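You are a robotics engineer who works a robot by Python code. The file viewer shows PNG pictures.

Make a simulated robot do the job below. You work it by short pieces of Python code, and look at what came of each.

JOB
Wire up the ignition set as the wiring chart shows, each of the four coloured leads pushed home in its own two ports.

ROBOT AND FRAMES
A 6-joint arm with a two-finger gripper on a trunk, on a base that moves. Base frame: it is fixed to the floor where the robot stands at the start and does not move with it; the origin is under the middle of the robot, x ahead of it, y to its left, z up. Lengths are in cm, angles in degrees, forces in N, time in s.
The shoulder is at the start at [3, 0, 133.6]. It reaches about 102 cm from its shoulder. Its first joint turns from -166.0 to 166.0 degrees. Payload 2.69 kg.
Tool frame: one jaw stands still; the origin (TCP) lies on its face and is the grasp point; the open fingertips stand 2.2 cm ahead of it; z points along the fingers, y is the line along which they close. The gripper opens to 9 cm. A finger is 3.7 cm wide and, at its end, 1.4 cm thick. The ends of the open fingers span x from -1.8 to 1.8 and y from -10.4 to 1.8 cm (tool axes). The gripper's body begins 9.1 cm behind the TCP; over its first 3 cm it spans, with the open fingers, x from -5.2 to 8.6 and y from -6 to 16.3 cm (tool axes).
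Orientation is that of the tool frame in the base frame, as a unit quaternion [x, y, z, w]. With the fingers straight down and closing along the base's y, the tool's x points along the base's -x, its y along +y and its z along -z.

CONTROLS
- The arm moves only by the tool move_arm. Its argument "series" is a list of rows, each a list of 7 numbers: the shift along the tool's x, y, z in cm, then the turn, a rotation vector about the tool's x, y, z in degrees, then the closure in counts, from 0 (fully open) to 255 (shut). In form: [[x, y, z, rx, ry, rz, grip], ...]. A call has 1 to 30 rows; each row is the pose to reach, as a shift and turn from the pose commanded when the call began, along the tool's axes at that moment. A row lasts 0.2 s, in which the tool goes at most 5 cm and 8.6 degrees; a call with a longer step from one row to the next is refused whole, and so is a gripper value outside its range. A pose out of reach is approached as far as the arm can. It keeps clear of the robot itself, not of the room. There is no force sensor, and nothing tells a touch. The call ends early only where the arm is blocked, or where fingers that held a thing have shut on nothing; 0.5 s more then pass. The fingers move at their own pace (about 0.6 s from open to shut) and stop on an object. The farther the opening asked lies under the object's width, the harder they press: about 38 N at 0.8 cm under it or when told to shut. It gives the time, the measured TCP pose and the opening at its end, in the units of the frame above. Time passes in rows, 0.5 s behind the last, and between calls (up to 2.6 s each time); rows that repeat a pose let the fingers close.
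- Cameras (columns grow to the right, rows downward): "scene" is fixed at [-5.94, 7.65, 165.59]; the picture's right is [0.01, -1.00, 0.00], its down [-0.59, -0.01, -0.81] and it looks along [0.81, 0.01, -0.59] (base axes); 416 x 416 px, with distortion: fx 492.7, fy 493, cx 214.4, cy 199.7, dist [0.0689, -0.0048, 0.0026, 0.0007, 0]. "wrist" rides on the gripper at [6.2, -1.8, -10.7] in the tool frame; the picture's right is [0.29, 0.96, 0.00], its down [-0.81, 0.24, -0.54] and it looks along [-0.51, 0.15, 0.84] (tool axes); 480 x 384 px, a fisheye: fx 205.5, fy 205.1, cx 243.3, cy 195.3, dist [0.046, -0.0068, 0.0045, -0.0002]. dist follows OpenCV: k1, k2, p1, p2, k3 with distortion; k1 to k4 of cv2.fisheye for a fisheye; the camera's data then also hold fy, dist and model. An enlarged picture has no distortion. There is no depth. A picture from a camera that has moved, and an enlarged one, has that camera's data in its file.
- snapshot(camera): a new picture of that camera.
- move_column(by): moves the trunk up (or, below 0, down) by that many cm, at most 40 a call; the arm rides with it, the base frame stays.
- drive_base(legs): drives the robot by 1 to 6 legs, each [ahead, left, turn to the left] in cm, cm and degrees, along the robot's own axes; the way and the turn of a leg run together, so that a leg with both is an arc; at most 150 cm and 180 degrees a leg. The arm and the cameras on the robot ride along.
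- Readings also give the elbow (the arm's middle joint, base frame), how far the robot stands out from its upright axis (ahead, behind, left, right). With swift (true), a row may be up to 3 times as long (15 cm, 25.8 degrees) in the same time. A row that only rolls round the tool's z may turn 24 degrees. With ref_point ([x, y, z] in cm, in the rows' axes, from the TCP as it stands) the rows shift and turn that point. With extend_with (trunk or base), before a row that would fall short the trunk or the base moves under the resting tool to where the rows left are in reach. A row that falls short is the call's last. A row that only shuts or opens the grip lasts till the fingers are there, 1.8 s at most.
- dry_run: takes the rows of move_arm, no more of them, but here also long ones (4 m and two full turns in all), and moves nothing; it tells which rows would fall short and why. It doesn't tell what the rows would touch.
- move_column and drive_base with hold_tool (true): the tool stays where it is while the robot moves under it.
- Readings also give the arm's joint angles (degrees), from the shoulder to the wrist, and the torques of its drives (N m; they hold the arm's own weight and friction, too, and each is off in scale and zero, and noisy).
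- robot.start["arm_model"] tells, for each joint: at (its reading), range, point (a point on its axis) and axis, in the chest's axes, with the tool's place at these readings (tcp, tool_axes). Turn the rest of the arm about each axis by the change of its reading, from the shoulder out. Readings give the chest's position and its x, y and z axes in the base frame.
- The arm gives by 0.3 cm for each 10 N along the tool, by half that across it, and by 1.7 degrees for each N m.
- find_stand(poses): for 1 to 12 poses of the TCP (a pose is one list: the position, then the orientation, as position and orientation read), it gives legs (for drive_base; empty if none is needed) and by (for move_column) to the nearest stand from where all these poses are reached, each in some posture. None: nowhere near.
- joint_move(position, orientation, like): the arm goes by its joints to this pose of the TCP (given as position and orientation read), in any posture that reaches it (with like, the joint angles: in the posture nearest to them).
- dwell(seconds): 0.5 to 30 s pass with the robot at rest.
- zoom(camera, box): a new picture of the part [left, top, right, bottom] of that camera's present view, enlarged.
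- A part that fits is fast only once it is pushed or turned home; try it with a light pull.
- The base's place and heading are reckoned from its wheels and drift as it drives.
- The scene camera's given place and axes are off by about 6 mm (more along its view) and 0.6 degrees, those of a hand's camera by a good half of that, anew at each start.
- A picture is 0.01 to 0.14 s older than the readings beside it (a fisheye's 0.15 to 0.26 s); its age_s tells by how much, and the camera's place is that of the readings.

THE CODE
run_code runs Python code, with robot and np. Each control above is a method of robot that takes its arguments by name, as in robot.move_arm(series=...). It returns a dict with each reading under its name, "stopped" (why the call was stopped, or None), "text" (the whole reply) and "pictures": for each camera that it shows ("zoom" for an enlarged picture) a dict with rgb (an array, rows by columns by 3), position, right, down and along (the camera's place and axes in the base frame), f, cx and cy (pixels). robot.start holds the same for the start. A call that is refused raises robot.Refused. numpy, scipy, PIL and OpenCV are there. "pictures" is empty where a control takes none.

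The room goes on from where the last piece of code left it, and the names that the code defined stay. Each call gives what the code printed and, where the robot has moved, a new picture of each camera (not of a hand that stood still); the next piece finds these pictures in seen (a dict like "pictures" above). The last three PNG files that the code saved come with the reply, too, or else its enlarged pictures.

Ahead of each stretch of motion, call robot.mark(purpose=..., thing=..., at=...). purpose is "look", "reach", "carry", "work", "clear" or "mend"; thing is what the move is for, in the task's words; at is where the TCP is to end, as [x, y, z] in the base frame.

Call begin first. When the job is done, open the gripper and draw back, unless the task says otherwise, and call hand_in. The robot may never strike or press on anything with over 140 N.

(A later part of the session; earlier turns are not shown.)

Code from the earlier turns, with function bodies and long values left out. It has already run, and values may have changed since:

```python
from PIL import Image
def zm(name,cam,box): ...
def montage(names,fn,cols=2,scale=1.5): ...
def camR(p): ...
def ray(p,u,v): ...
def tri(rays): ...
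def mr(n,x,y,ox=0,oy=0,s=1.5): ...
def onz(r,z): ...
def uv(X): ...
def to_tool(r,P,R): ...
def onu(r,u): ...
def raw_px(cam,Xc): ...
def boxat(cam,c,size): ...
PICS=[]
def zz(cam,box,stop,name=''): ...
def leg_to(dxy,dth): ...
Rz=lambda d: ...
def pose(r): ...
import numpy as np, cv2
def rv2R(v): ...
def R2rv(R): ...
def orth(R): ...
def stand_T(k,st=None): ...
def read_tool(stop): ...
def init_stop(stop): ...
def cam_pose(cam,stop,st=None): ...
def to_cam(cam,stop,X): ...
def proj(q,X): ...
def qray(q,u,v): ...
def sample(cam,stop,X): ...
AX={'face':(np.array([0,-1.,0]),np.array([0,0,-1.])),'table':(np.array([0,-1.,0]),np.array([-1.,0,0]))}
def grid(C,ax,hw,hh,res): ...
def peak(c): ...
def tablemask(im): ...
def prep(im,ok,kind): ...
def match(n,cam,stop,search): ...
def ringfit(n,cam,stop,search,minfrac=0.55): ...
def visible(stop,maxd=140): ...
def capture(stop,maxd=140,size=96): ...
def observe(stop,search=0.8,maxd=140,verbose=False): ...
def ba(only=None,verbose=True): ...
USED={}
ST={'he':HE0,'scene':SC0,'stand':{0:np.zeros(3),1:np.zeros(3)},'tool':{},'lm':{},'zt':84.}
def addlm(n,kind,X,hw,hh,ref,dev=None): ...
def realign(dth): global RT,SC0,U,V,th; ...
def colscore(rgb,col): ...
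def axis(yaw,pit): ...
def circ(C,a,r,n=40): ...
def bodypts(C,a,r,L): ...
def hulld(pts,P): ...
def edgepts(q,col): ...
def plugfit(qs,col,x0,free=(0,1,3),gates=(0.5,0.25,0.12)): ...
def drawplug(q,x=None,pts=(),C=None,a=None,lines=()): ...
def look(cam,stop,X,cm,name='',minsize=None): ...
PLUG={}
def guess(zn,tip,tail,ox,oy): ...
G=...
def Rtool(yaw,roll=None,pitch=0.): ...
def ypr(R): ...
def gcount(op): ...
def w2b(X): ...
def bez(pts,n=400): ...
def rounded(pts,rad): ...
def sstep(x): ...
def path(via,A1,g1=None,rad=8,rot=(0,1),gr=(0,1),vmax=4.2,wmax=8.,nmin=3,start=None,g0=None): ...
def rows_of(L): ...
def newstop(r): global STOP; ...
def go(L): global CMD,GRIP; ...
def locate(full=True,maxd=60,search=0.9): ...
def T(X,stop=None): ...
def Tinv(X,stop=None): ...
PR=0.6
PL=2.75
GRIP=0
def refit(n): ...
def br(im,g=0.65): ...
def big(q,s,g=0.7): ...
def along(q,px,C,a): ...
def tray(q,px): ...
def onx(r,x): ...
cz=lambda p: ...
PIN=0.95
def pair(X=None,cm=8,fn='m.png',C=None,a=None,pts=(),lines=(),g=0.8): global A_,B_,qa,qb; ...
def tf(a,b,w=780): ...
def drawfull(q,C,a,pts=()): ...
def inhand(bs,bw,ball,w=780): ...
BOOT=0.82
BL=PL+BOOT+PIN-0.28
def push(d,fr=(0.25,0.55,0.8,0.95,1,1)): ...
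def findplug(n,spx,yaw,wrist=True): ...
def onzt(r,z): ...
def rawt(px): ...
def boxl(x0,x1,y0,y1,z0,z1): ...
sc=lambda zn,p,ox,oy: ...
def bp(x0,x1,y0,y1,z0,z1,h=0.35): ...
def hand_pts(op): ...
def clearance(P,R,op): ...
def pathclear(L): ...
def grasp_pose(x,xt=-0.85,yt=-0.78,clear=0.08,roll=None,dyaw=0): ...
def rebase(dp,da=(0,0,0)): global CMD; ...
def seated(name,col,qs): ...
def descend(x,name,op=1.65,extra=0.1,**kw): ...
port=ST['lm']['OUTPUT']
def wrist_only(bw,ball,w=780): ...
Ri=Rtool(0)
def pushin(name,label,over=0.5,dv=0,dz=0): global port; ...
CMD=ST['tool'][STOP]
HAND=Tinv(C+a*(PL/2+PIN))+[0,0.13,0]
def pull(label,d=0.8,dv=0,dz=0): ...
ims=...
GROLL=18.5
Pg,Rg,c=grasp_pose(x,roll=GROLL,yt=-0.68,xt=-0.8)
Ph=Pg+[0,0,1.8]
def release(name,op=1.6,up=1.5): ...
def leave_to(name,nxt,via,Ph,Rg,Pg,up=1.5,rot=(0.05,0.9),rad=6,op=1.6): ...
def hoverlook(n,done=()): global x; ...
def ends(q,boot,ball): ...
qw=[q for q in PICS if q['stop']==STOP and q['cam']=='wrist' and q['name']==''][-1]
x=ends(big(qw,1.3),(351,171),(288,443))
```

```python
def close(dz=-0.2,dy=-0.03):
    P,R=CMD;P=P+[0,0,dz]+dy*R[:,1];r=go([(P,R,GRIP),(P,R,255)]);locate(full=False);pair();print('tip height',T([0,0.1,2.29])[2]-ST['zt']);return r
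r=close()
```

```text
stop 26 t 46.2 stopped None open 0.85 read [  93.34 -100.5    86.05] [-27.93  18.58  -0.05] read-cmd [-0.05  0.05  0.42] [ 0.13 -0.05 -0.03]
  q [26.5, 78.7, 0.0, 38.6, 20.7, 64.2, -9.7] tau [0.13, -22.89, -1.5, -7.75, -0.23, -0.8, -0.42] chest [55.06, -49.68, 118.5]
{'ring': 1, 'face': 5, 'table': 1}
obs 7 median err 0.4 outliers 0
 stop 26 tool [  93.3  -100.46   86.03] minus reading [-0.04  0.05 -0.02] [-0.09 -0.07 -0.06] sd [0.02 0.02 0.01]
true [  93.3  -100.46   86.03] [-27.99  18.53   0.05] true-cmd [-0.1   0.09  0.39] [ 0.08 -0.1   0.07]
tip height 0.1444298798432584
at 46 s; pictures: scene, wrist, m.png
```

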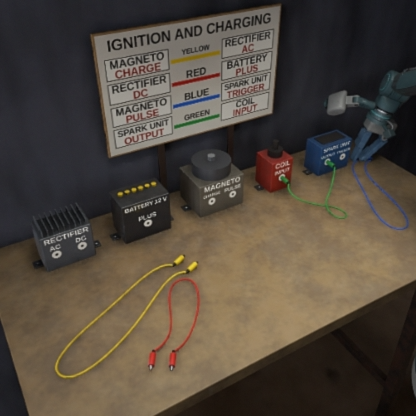

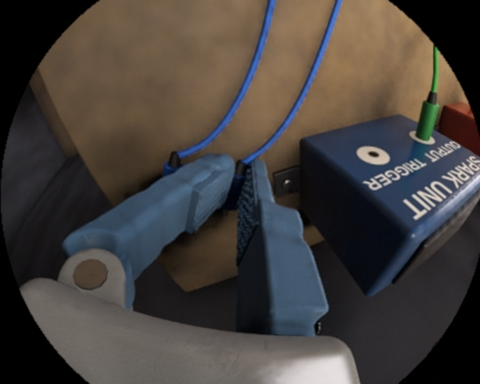

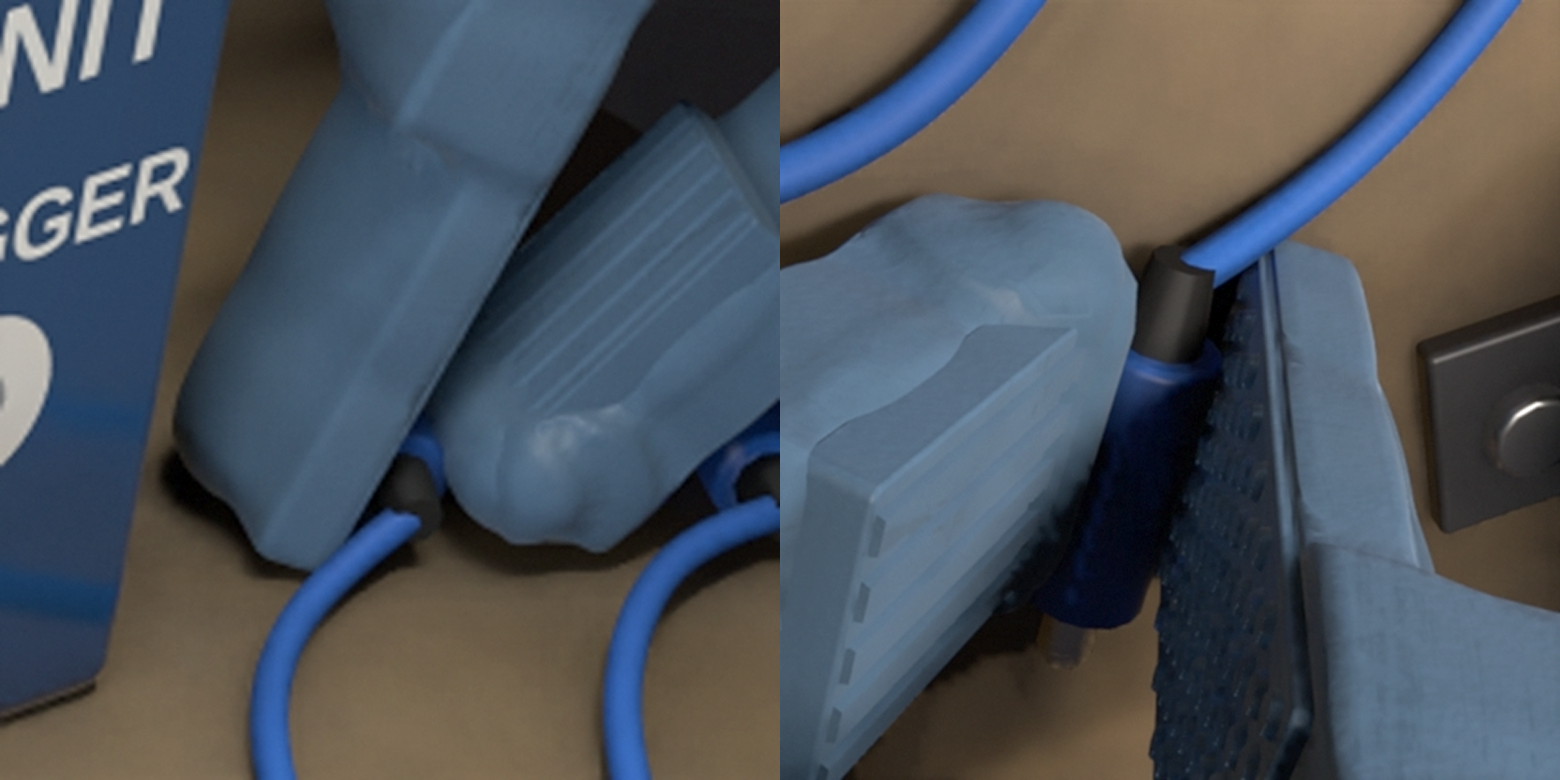

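```python
C,a=inhand((419,518),(1183,263),(1064,645));print(wrist_only((1183,263),(1064,645)))
HAND=(Tinv(C+a*(PL/2+PIN))+wrist_only((1183,263),(1064,645))[0])/2
def carry(name,label,via,roll=14.,rot=(0.1,0.75),rad=6,stand=0.3,lead=3.0):
    global port,Ri
    port=ST['lm'][name];Ri=Rtool(0,roll);Pi=port-Ri@HAND+[-stand,0,0];P,R=CMD
    L=path([P+[0,0,2.5]]+via+[Pi-[lead,0,0],Pi],[0,roll,0],rad=rad,rot=rot);cl=pathclear(L);print(len(L),min(cl));assert min(cl)[0]>0.7
    t=robot.dry_run(series=rows_of(L))['text'];print(t);assert 'every row' in t
    robot.mark(purpose='carry',thing=label,at=w2b(Pi));go(L);locate();port=ST['lm'][name];pair(pts=[port,T(HAND)],g=0.65);print('to port',port-T(HAND))
carry('TRIGGER','blue lead to SPARK UNIT TRIGGER',[[86.5,-98.5,89.7]],roll=16,rad=4,lead=2.5)
```

```text
boot [ 1.29 -0.54  1.45] miss 0.009 tip [-3.23 -0.5   1.43] axis [-1.    0.01 -0.01]
(array([-3.23, -0.5 ,  1.42]), array([-1.  ,  0.01,  0.  ]))
9 (1.77, 'su')
every row is in reach
stop 27 t 48.3 stopped None open 0.85 read [ 88.37 -92.34  89.7 ] [-0.05 15.9  -0.05] read-cmd [-0.03  0.03 -0.05] [-0.05 -0.1  -0.05]
  q [21.1, 64.6, 0.0, 62.3, 16.9, 60.4, -32.2] tau [-0.16, -26.3, -1.43, -8.04, 0.35, 0.39, -0.52] chest [55.15, -49.47, 118.51]
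{'ring': 1, 'face': 5, 'chart': 2, 'table': 4}
obs 666 median err 0.39 outliers 1
 stop 24 tool [  93.22 -100.55   87.81] minus reading [-0.05  0.07  0.01] [-0.01  0.   -0.03] sd [0.03 0.03 0.02]
 stop 25 tool [  93.32 -100.47   86.03] minus reading [ 0.01  0.14 -0.02] [-0.01 -0.06 -0.04] sd [0.03 0.03 0.02]
 stop 26 tool [  93.33 -100.47   86.02] minus reading [-0.01  0.03 -0.04] [-0.05 -0.04 -0.03] sd [0.03 0.03 0.02]
 stop 27 tool [ 88.16 -92.37  89.71] minus reading [-0.21 -0.03  0.01] [-0.02  0.15  0.1 ] sd [0.03 0.02 0.02]
 he [  6.26  -1.9  -10.67] [ 0.12  0.06 -0.16] sd [0. 0. 0.] zt 83.74 stand {0: array([-0.23, -1.81,  0.66]), 1: array([0., 0., 0.])}
true [ 88.16 -92.37  89.71] [ 0.05 15.88 -0.2 ] true-cmd [-0.24 -0.01 -0.04] [ 0.05 -0.12 -0.2 ]
to port [ 0.57 -0.    0.04]
at 48 s; pictures: scene, wrist, m.png
```

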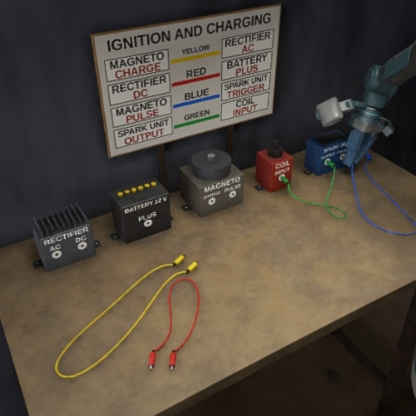

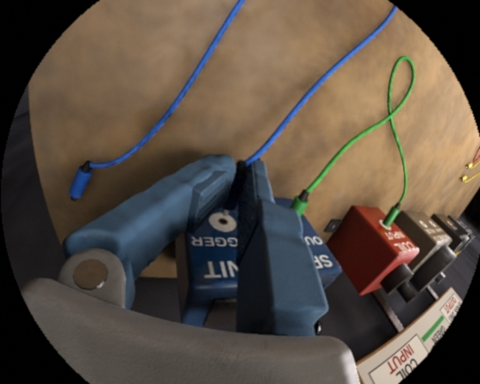

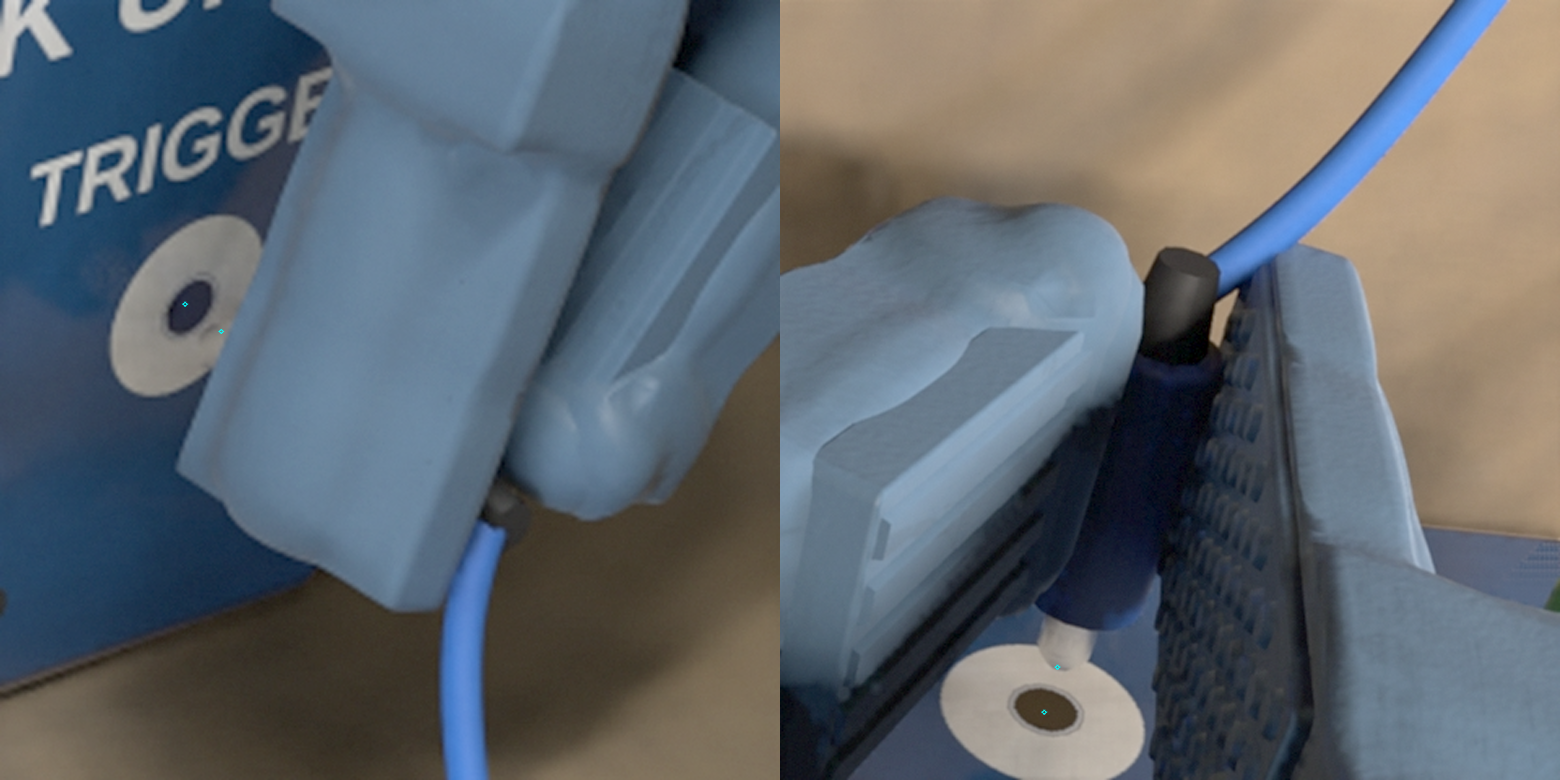

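```python
pushin('TRIGGER','blue plug into SPARK UNIT TRIGGER',over=0.35,dz=-0.04)
```

```text
stop 28 t 49.7 stopped None open 0.77 read [ 89.63 -92.34  89.82] [ 0.09 16.02 -0.48] read-cmd [-0.62  0.03  0.07] [ 0.09  0.02 -0.48]
  q [20.6, 67.3, 0.0, 56.5, 16.3, 63.7, -30.7] tau [-2.94, -26.22, -1.68, -13.27, 1.6, -4.88, -0.34] chest [54.76, -49.64, 118.33]
{'face': 6, 'chart': 2, 'table': 4}
obs 12 median err 0.46 outliers 0
 stop 28 tool [ 89.65 -92.42  89.86] minus reading [ 0.02 -0.08  0.04] [-0.   -0.12 -0.02] sd [0.01 0.01 0.01]
true [ 89.65 -92.42  89.86] [ 0.07 16.02 -0.36] true-cmd [-0.6  -0.05  0.11] [ 0.07  0.02 -0.36]
to port [-0.92  0.04 -0.1 ]
at 50 s; pictures: scene, wrist, m.png
```

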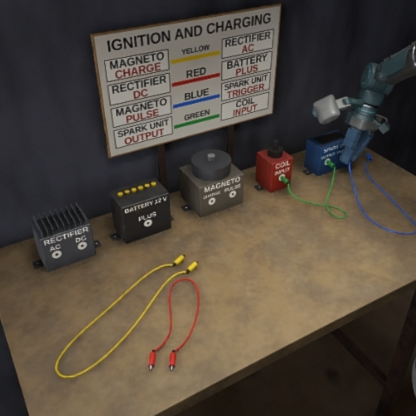

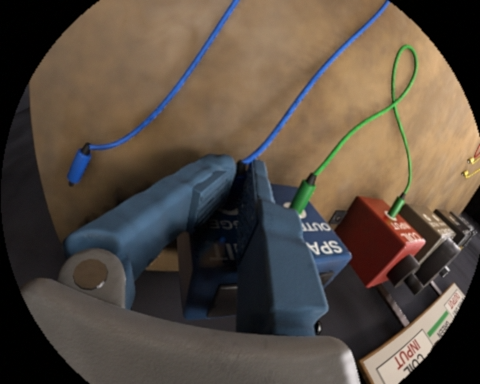

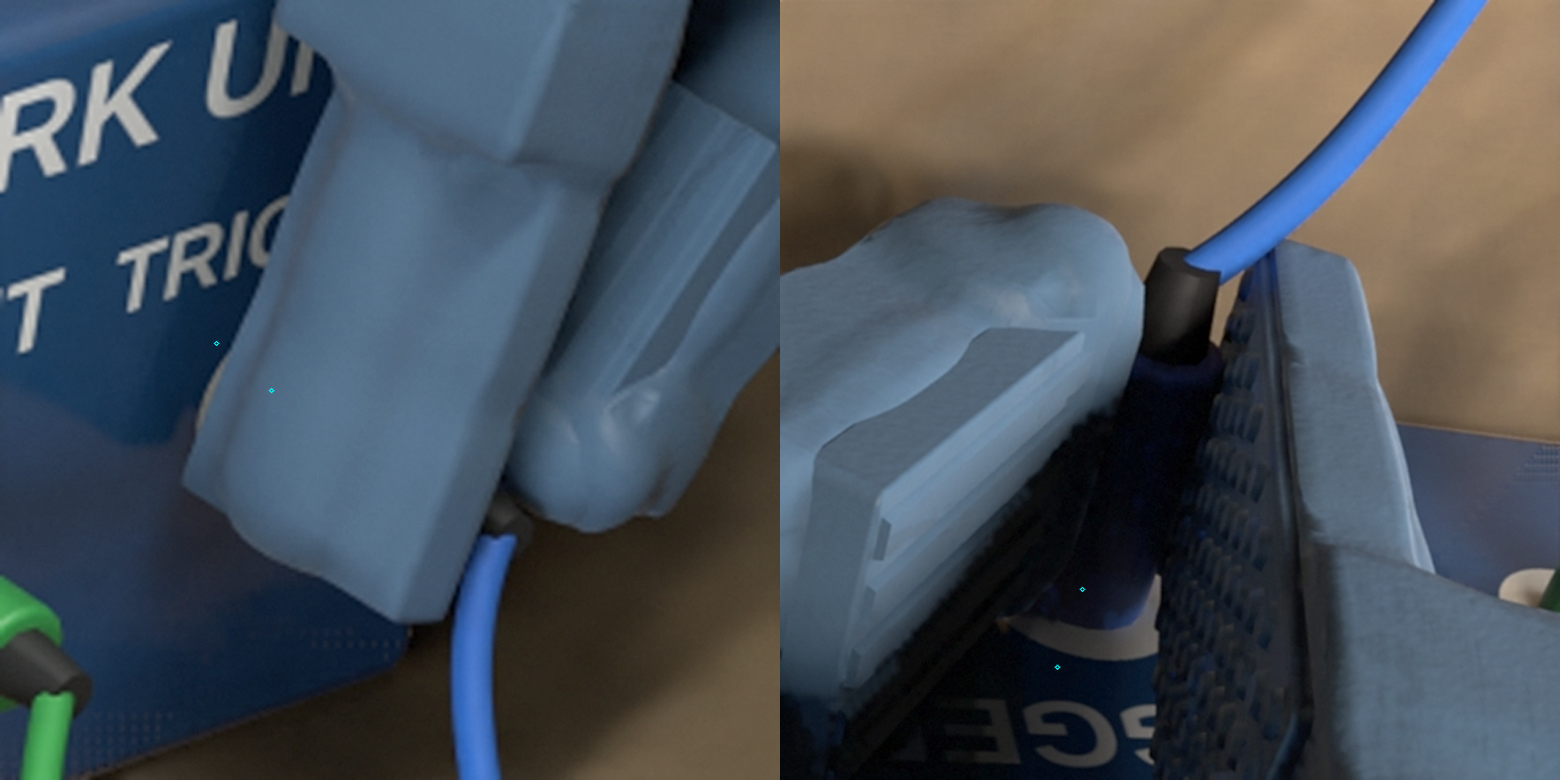

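```python
pull('blue plug in SPARK UNIT TRIGGER',0.78)
x=PLUG['bR'];qs=[look('scene',STOP,x[:3],9,minsize=24),look('wrist',STOP,x[:3],5,minsize=24)]
x=PLUG['bR']=plugfit(qs[1:],'blue',x,gates=(0.6,0.4,0.2,0.1));montage([drawfull(big(q,1.3),x[:3],axis(x[3],0)) for q in qs],'m.png',scale=1)
```

```text
stop 29 t 50.5 stopped None open 0.85 read [ 89.61 -92.38  89.8 ] [-0.04 15.75  0.21] read-cmd [ 0.14 -0.01  0.06] [-0.04 -0.25  0.21]
  q [20.7, 66.0, 0.0, 59.0, 16.7, 61.7, -31.3] tau [-0.43, -24.3, -1.55, -5.96, 0.04, 1.89, -0.51] chest [55.2, -49.41, 118.38]
{'face': 6, 'chart': 2, 'table': 4}
obs 12 median err 0.42 outliers 0
 stop 29 tool [ 89.64 -92.42  89.84] minus reading [ 0.02 -0.03  0.04] [0.1  0.08 0.03] sd [0.01 0.01 0.01]
true [ 89.64 -92.42  89.84] [-0.02 15.85  0.13] true-cmd [ 0.16 -0.05  0.1 ] [-0.02 -0.15  0.13]
to port [-0.91  0.04 -0.11]
blue fit [  92.2  -104.6    84.44  -28.23    0.      0.6     2.75] n [459] med mm [0.12]
at 50 s; pictures: scene, wrist, m.png
```

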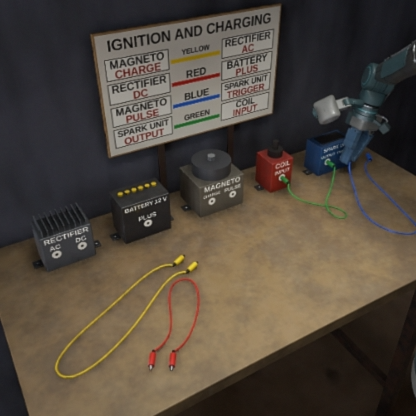

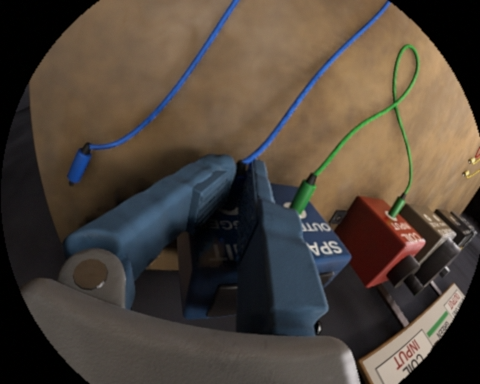

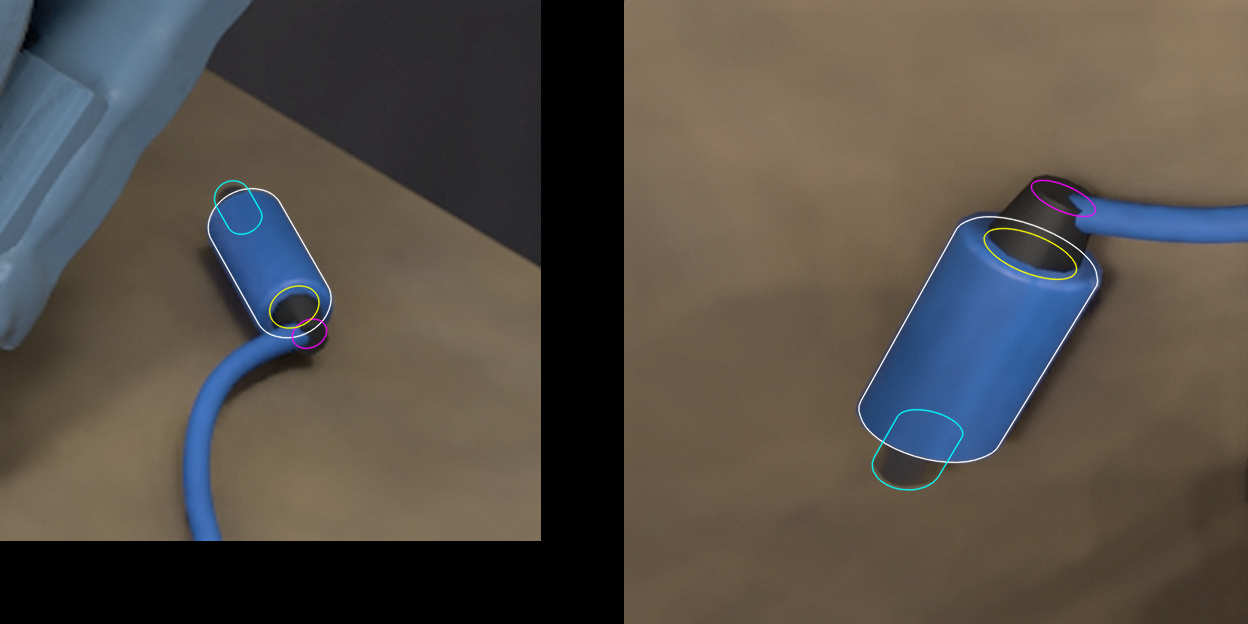

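```python
_cs=colscore
def colscore(rgb,col):
    if col!='blue': return _cs(rgb,col)
    g=cv2.GaussianBlur(rgb.astype(np.float32),(0,0),0.8);return (g[...,2]-g[...,1])/(g.sum(2)+25)-0.16
x=PLUG['bR'];x_prev=x.copy();Pg,Rg,c=grasp_pose(x,roll=GROLL,yt=-0.68,xt=-0.8);Ph=Pg+[0,0,1.8]-0.2*Rg[:,1]
leave_to('blue plug in SPARK UNIT TRIGGER','blue lead, second plug',[[87.8,-94,92.2],[87.8,-102,90.8]],Ph,Rg,Pg,up=1.8,rad=5)
hoverlook('bR',[('TRIGGER','blue')])
```

```text
8 (1.57, 'su')
every row is in reach
stop 30 t 51.7 stopped None open 1.63 read [ 88.93 -92.23  91.57] [-0.16 16.08 -0.15] read-cmd [-0.1  -0.04  0.02] [-0.16  0.08 -0.15]
  q [20.9, 63.9, 0.0, 60.8, 16.7, 62.6, -31.2] tau [-0.62, -25.98, -1.89, -7.94, 0.13, 0.58, -0.41] chest [55.18, -49.51, 118.4]
stop 31 t 53.7 stopped None open 1.63 read [  91.36 -104.29   87.58] [-28.28  18.47  -0.21] read-cmd [-0.13 -0.07 -0.12] [-0.05 -0.03 -0.21]
  q [29.7, 77.0, 0.0, 39.5, 20.4, 65.9, -12.0] tau [-0.1, -28.42, -1.38, -8.8, 0.56, 0.11, -0.43] chest [55.16, -49.6, 118.56]
{'face': 5}
obs 695 median err 0.38 outliers 1
 stop 28 tool [ 89.65 -92.42  89.85] minus reading [ 0.01 -0.08  0.03] [-0.01 -0.12 -0.02] sd [0.02 0.02 0.02]
 stop 29 tool [ 89.63 -92.41  89.83] minus reading [ 0.02 -0.03  0.03] [0.1  0.08 0.03] sd [0.02 0.02 0.02]
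 stop 30 tool [ 88.93 -92.23  91.57] minus reading [0. 0. 0.] [0. 0. 0.] sd [0.07 0.07 0.07]
 stop 31 tool [  91.4  -104.23   87.71] minus reading [0.04 0.06 0.13] [ 0.01 -0.01 -0.04] sd [0.03 0.04 0.03]
 he [  6.26  -1.9  -10.67] [ 0.11  0.06 -0.16] sd [0. 0. 0.] zt 83.73 stand {0: array([-0.23, -1.8 ,  0.66]), 1: array([0., 0., 0.])}
true [  91.4  -104.23   87.71] [-28.32  18.48  -0.21] true-cmd [-0.09 -0.01  0.01] [-0.1  -0.02 -0.21]
blue fit [  92.23 -104.52   84.44  -22.12    0.      0.6     2.75] n [290] med mm [0.45]
[-0.88 -0.91  3.14]
TRIGGER blue gap, yaw, pitch [ 0.02  0.83 -1.79]
at 54 s; pictures: scene, wrist, m.png
```

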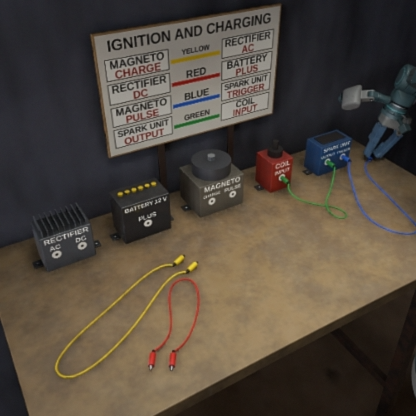

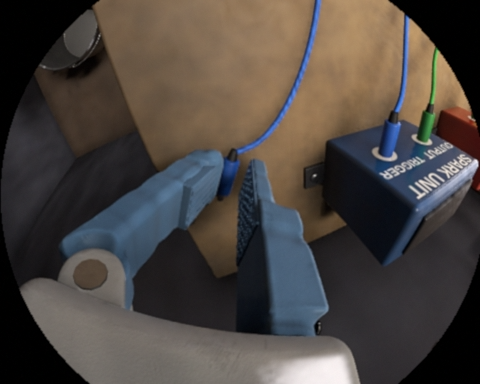

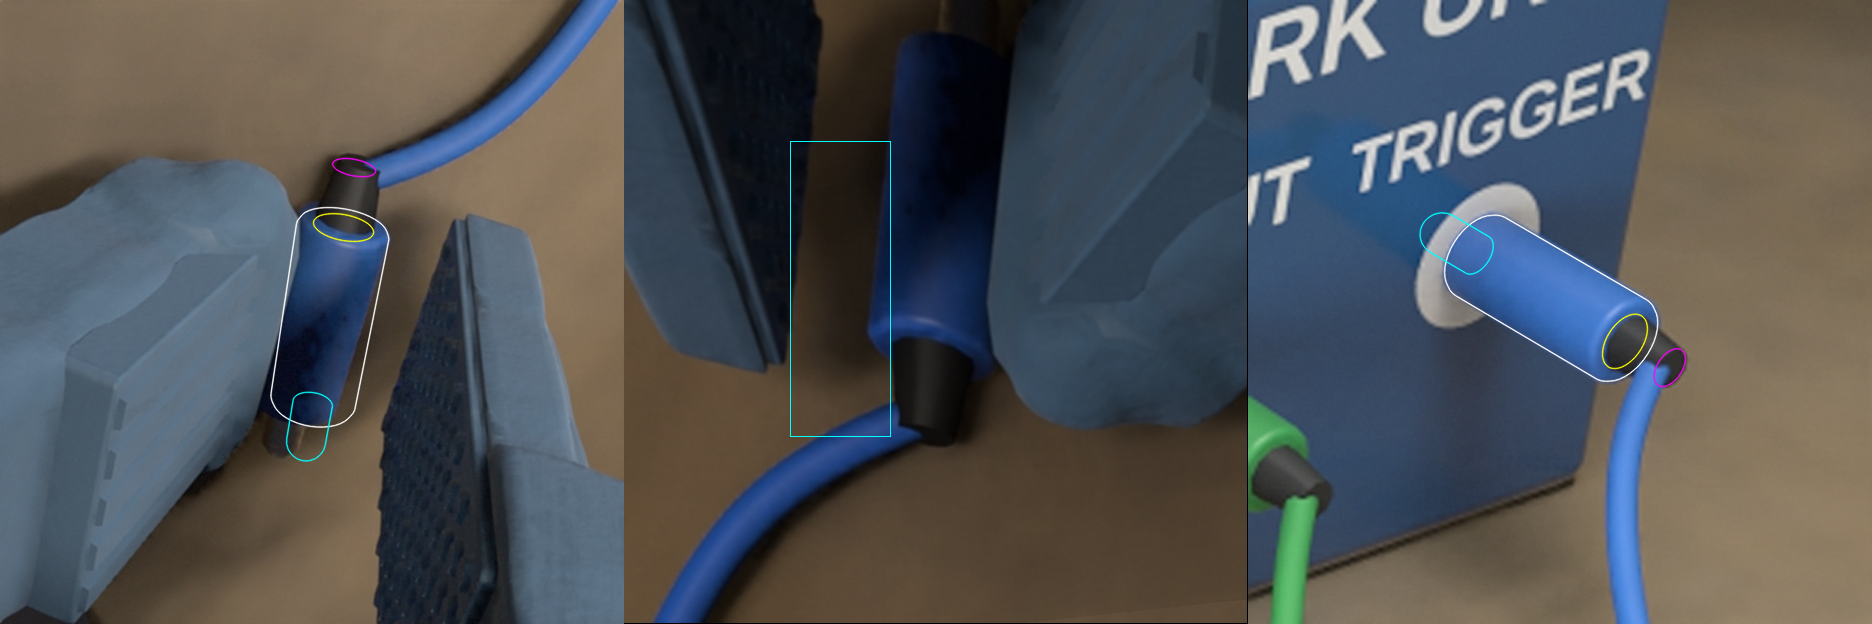

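```python
qw=[q for q in PICS if q['stop']==STOP and q['cam']=='wrist' and q['name']==''][-1]
x=ends(big(qw,1.3),(355,163),(283,438));print(x,x_prev);assert np.linalg.norm(x[:2]-x_prev[:2])<0.15
x=(x+x_prev)/2;x[3]=x_prev[3];PLUG['bR']=x
go(descend(x,'blue lead, second plug',op=1.28,roll=GROLL,yt=-0.68,xt=-0.8,extra=0.2))
locate(full=False);pair(C=x[:3],a=axis(x[3],0));print(Tinv(x[:3]),'tip height',T([0,0.1,2.29])[2]-ST['zt'])
```

```text
len 4.25 of 4.239999999999999
[  92.13 -104.66   84.4   -26.89    0.      0.6     2.75] [  92.2  -104.6    84.44  -28.23    0.      0.6     2.75]
clear (4.39, 'su', array([ 0.  , 11.95, -9.1 ]))
stop 32 t 54.9 stopped None open 1.25 read [  91.43 -104.16   86.05] [-28.22  18.58  -0.04] read-cmd [-0.17 -0.08  0.3 ] [-0.06  0.07 -0.16]
  q [29.5, 79.0, 0.0, 37.9, 20.5, 65.4, -12.1] tau [-1.49, -24.59, -1.53, -8.36, 0.23, -1.05, -0.39] chest [55.08, -49.7, 118.54]
{'face': 4}
obs 4 median err 0.51 outliers 0
 stop 32 tool [  91.45 -104.07   86.03] minus reading [ 0.01  0.08 -0.02] [-0.08  0.   -0.06] sd [0.03 0.04 0.02]
true [  91.45 -104.07   86.03] [-28.29  18.52  -0.01] true-cmd [-0.16  0.    0.27] [-0.12  0.   -0.13]
[-0.9  -0.65  1.47] tip height 0.15250431711831425
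at 55 s; pictures: scene, wrist, m.png
```

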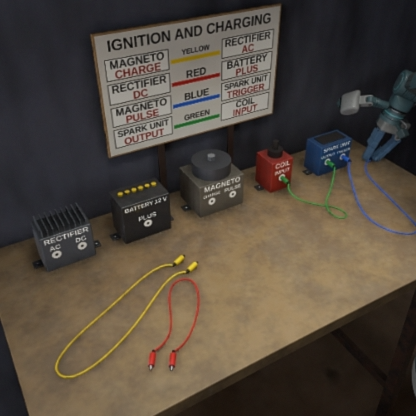

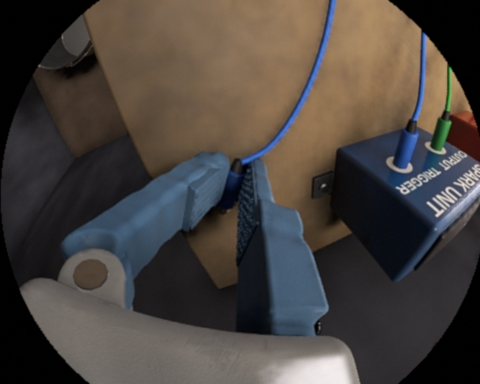

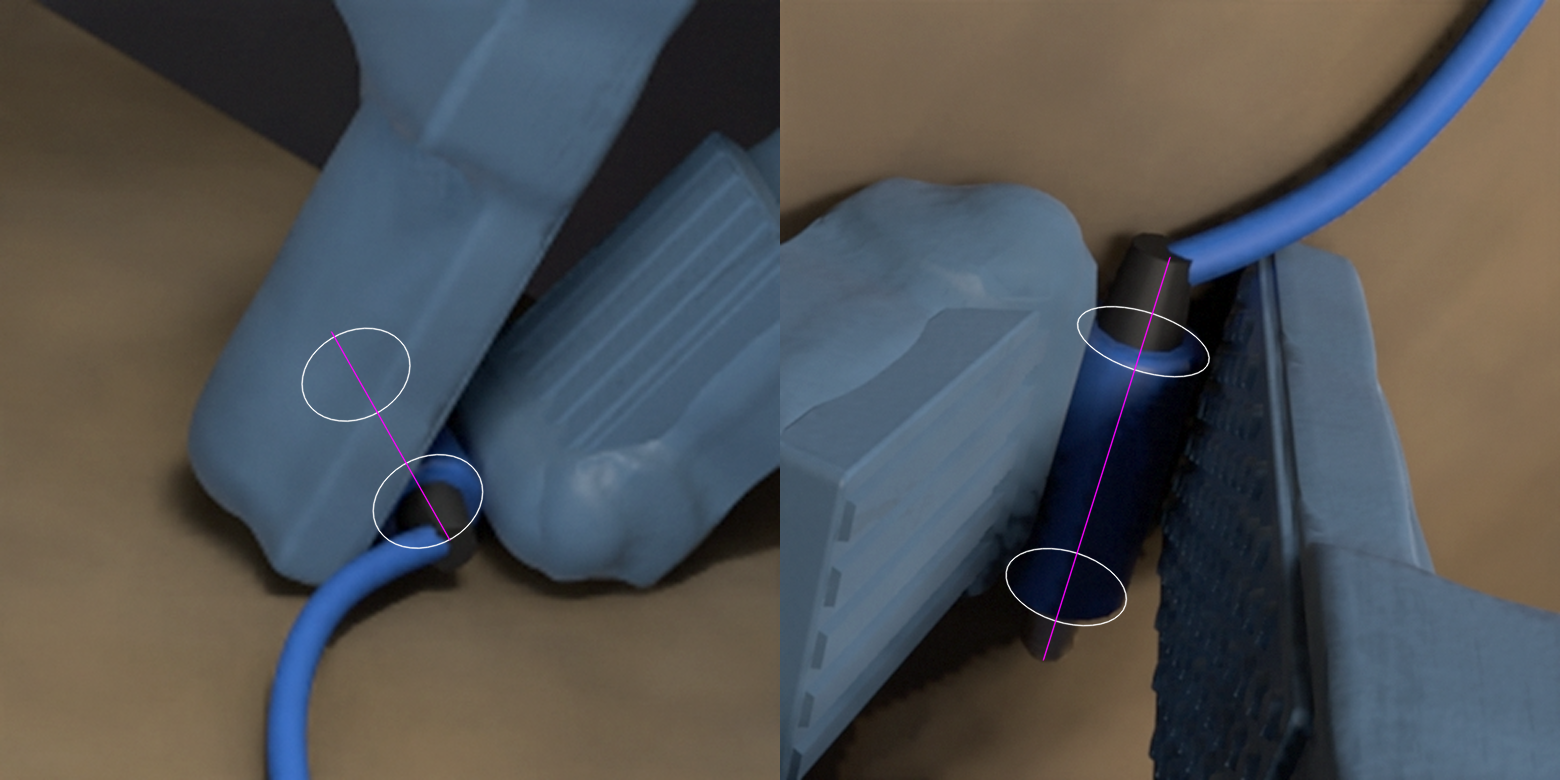

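```python
def close(dz=-0.1,dy=-0.03):
    P,R=CMD;P=P+[0,0,dz]+dy*R[:,1];r=go([(P,R,255)]);locate(full=False);pair();print('tip height',T([0,0.1,2.29])[2]-ST['zt']);return r
r=close()
def topview(fn='m2.png',wrist=False):
    for l in range(0,313,104):
        for t in range(104,313,104): zz('scene',[max(0,l-6),t-6,min(416,l+110),min(416,t+110)],STOP,'tile')
    im,_=sample('scene',STOP,grid([73,-50,ST['zt']+.2],AX['table'],62,28,0.09));Image.fromarray(im.astype(np.uint8)).save(fn)
topview()
```

```text
stop 33 t 55.5 stopped None open 0.78 read [  91.47 -104.13   86.05] [-28.19  18.71  -0.1 ] read-cmd [-0.12 -0.03  0.4 ] [-0.02  0.2  -0.22]
  q [29.6, 79.5, 0.0, 37.0, 20.6, 65.9, -12.1] tau [-1.42, -23.37, -1.59, -8.38, 0.33, -1.33, -0.34] chest [54.9, -49.59, 118.54]
{'face': 4}
obs 4 median err 0.48 outliers 0
 stop 33 tool [  91.46 -104.08   86.03] minus reading [-0.01  0.05 -0.02] [-0.03 -0.   -0.03] sd [0.03 0.04 0.02]
true [  91.46 -104.08   86.03] [-28.21  18.68  -0.08] true-cmd [-0.13  0.02  0.38] [-0.05  0.17 -0.21]
tip height 0.15416074462382312
at 56 s; pictures: scene, wrist, m.png, m2.png
```

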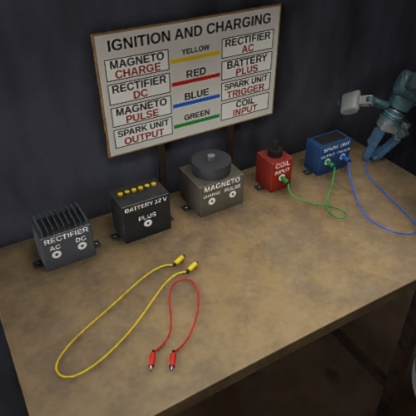

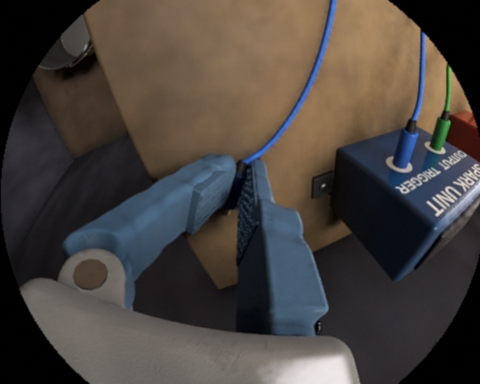

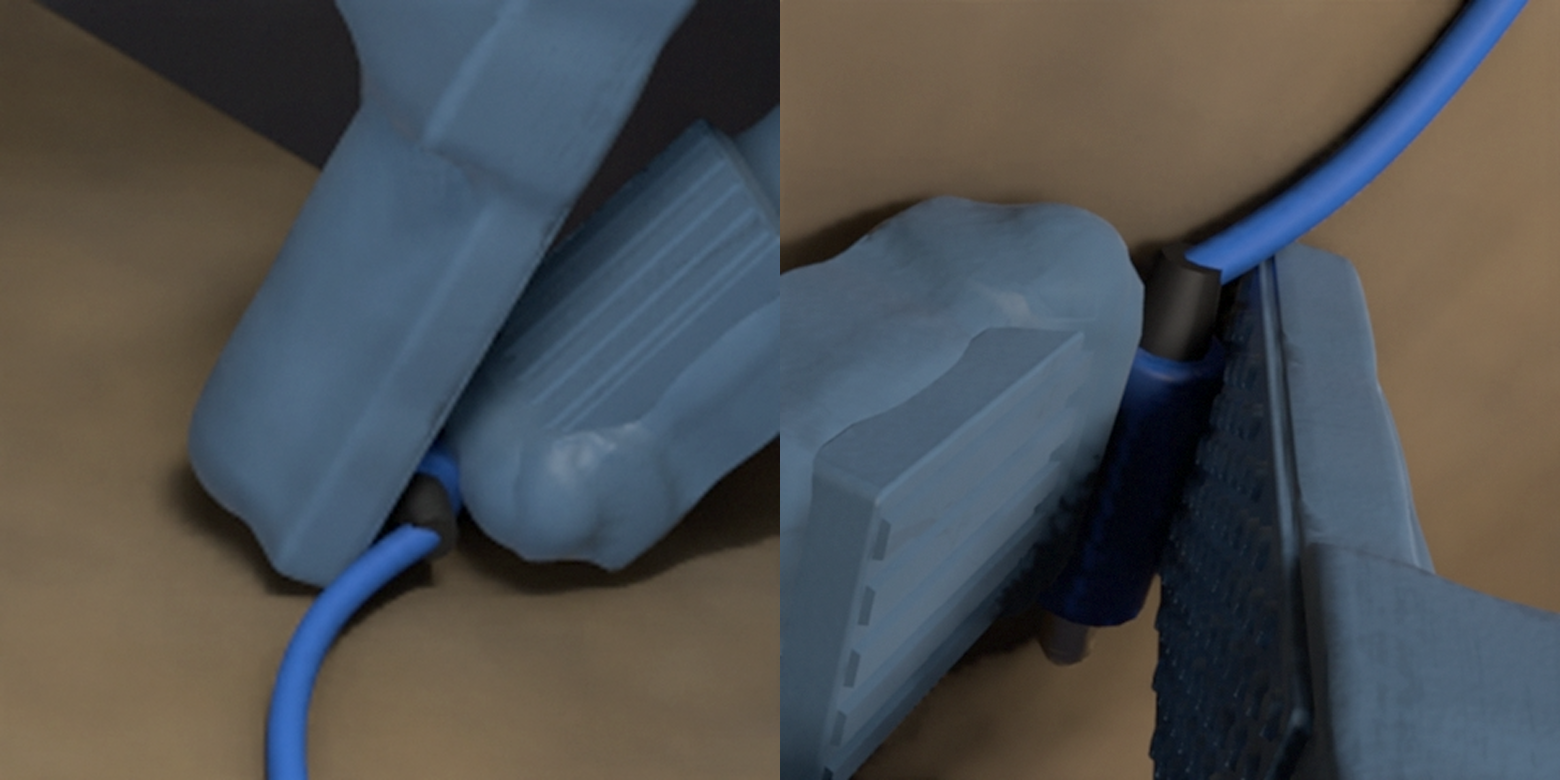

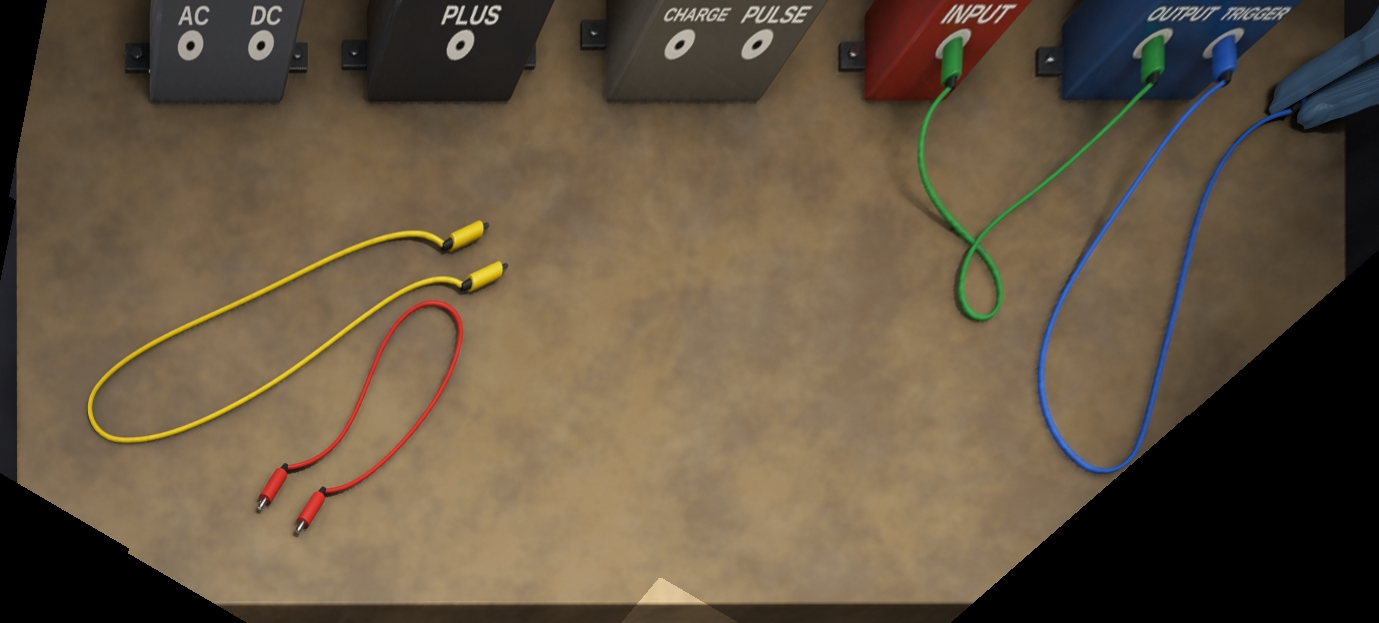

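```python
def sethand(bs,bw,ball):
    global HAND
    w=wrist_only(bw,ball);print(w);HAND=w[0]
    if bs is not None: C,a=inhand(bs,bw,ball);HAND=(Tinv(C+a*(PL/2+PIN))+w[0])/2
    print('HAND',HAND)
sethand((436,538),(1191,260),(1066,641))
carry('PULSE','blue lead to MAGNETO PULSE',[[82,-101,94],[80,-62,94]],roll=12,rad=9,lead=5,rot=(0.05,0.6))
```

```text
(array([-3.19, -0.49,  1.45]), array([-1., -0.,  0.]))
boot [ 1.33 -0.48  1.48] miss 0.016 tip [-3.19 -0.49  1.45] axis [-1.   -0.   -0.01]
HAND [-3.19 -0.49  1.45]
19 (1.6, 'fly')
every row is in reach
stop 34 t 60.3 stopped None open 0.78 read [ 88.41 -52.54  89.65] [-0.   12.12 -0.2 ] read-cmd [ 0.05  0.04 -0.09] [-0.    0.12 -0.2 ]
  q [-13.6, 58.6, 0.0, 74.9, 16.8, 45.2, 0.0] tau [-0.58, -24.14, -1.59, -8.36, 0.09, 0.05, -0.34] chest [54.98, -49.31, 118.53]
{'ring': 2, 'face': 8, 'table': 6}
obs 719 median err 0.39 outliers 1
 stop 31 tool [  91.4  -104.24   87.71] minus reading [0.04 0.04 0.14] [ 0.02 -0.01 -0.03] sd [0.03 0.04 0.02]
 stop 32 tool [  91.44 -104.09   86.03] minus reading [ 0.01  0.07 -0.02] [-0.06  0.   -0.05] sd [0.04 0.04 0.03]
 stop 33 tool [  91.46 -104.1    86.03] minus reading [-0.01  0.03 -0.02] [-0.02 -0.   -0.02] sd [0.04 0.04 0.03]
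 stop 34 tool [ 88.32 -52.41  89.7 ] minus reading [-0.08  0.12  0.05] [-0.11 -0.04  0.01] sd [0.02 0.02 0.01]
 he [  6.26  -1.9  -10.67] [ 0.12  0.06 -0.15] sd [0. 0. 0.] zt 83.73 stand {0: array([-0.22, -1.8 ,  0.66]), 1: array([0., 0., 0.])}
true [ 88.32 -52.41  89.7 ] [ 0.01 12.01 -0.16] true-cmd [-0.04  0.16 -0.04] [ 0.01  0.01 -0.16]
to port [ 0.35 -0.17  0.05]
at 60 s; pictures: scene, wrist, m.png
```

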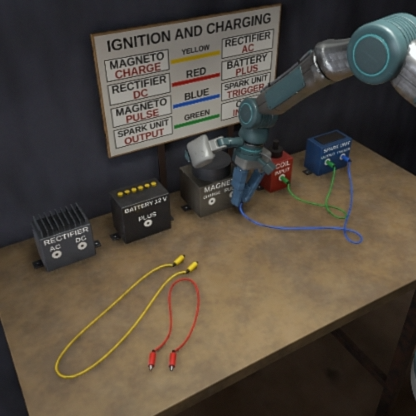

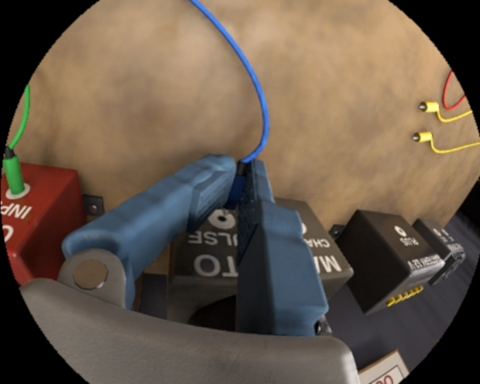

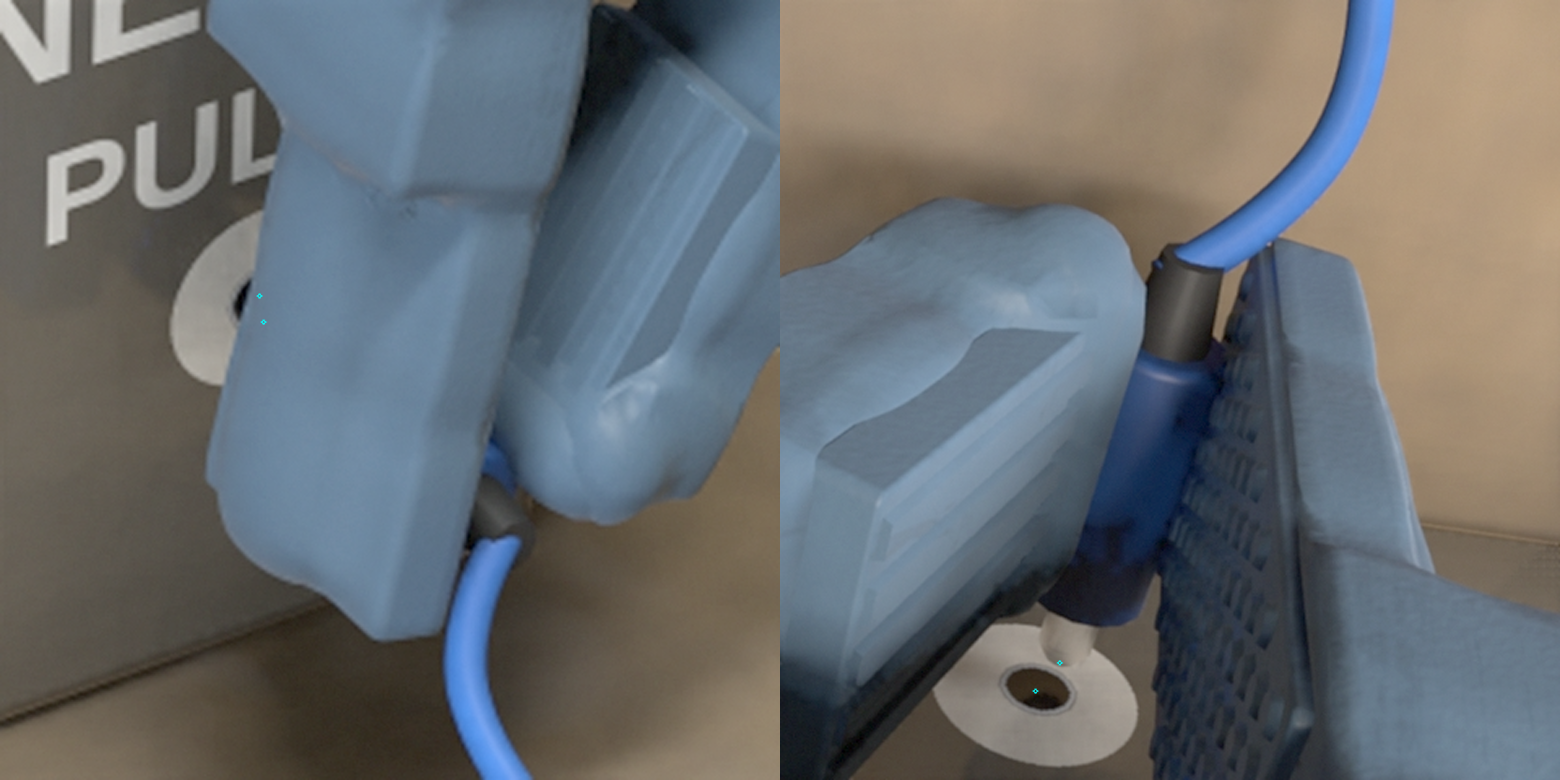

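```python
def lineup(name,label,gain=0.85):
    global port
    port=ST['lm'][name];e=port-T(HAND);P,R=CMD;d=np.array([e[0]-0.03,gain*e[1],gain*(e[2]-0.03)])
    robot.mark(purpose='work',thing=label,at=w2b(port-Ri@HAND+[PIN,0,0]))
    go([(P+d*[.5,1,1],R,255),(P+d,R,255)]);locate(full=False);pair(pts=[port,T(HAND)]);e=port-T(HAND);print('to port',e);return e
def pushin(name,label,force=0.58,dv=0,dz=-0.03):
    global port
    port=ST['lm'][name];e=port-T(HAND);P,R=CMD;tot=e[0]+0.92+force+(ST['tool'][STOP][0]-P)[0];c=0.7*e[1:]+[dv,dz]
    robot.mark(purpose='work',thing=label,at=w2b(port-Ri@HAND+[PIN,0,0]))
    xs=[max(0.1,e[0]),e[0]+0.45,e[0]+0.95,tot]
    if e[0]>0.25: xs=[e[0]*0.4]+xs
    r=go([(P+[x_,c[0],c[1]],R,GRIP) for x_ in xs]);USED[name]=STOP
    locate(full=False);pair(pts=[port,T(HAND)],g=0.65);print('to port',port-T(HAND));return r
e=lineup('PULSE','blue plug into MAGNETO PULSE')
if np.hypot(*e[1:])<0.1: r=pushin('PULSE','blue plug into MAGNETO PULSE')
```

```text
stop 35 t 61.0 stopped None open 0.78 read [ 88.56 -52.74  89.7 ] [-0.04 12.02 -0.2 ] read-cmd [-0.13 -0.02 -0.06] [-0.04  0.02 -0.2 ]
  q [-13.4, 58.9, 0.0, 74.3, 16.7, 45.5, 0.0] tau [-0.37, -24.28, -1.49, -7.8, 0.21, -0.06, -0.39] chest [54.98, -49.3, 118.53]
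{'ring': 2, 'face': 7, 'table': 4}
obs 13 median err 0.71 outliers 0
 stop 35 tool [ 88.47 -52.72  89.72] minus reading [-0.09  0.02  0.02] [ 0.01 -0.03  0.04] sd [0.01 0.   0.01]
true [ 88.47 -52.72  89.72] [ 0.   12.03 -0.17] true-cmd [-0.21  0.01 -0.04] [ 0.    0.03 -0.17]
to port [0.21 0.13 0.03]
at 61 s; pictures: scene, wrist, m.png
```

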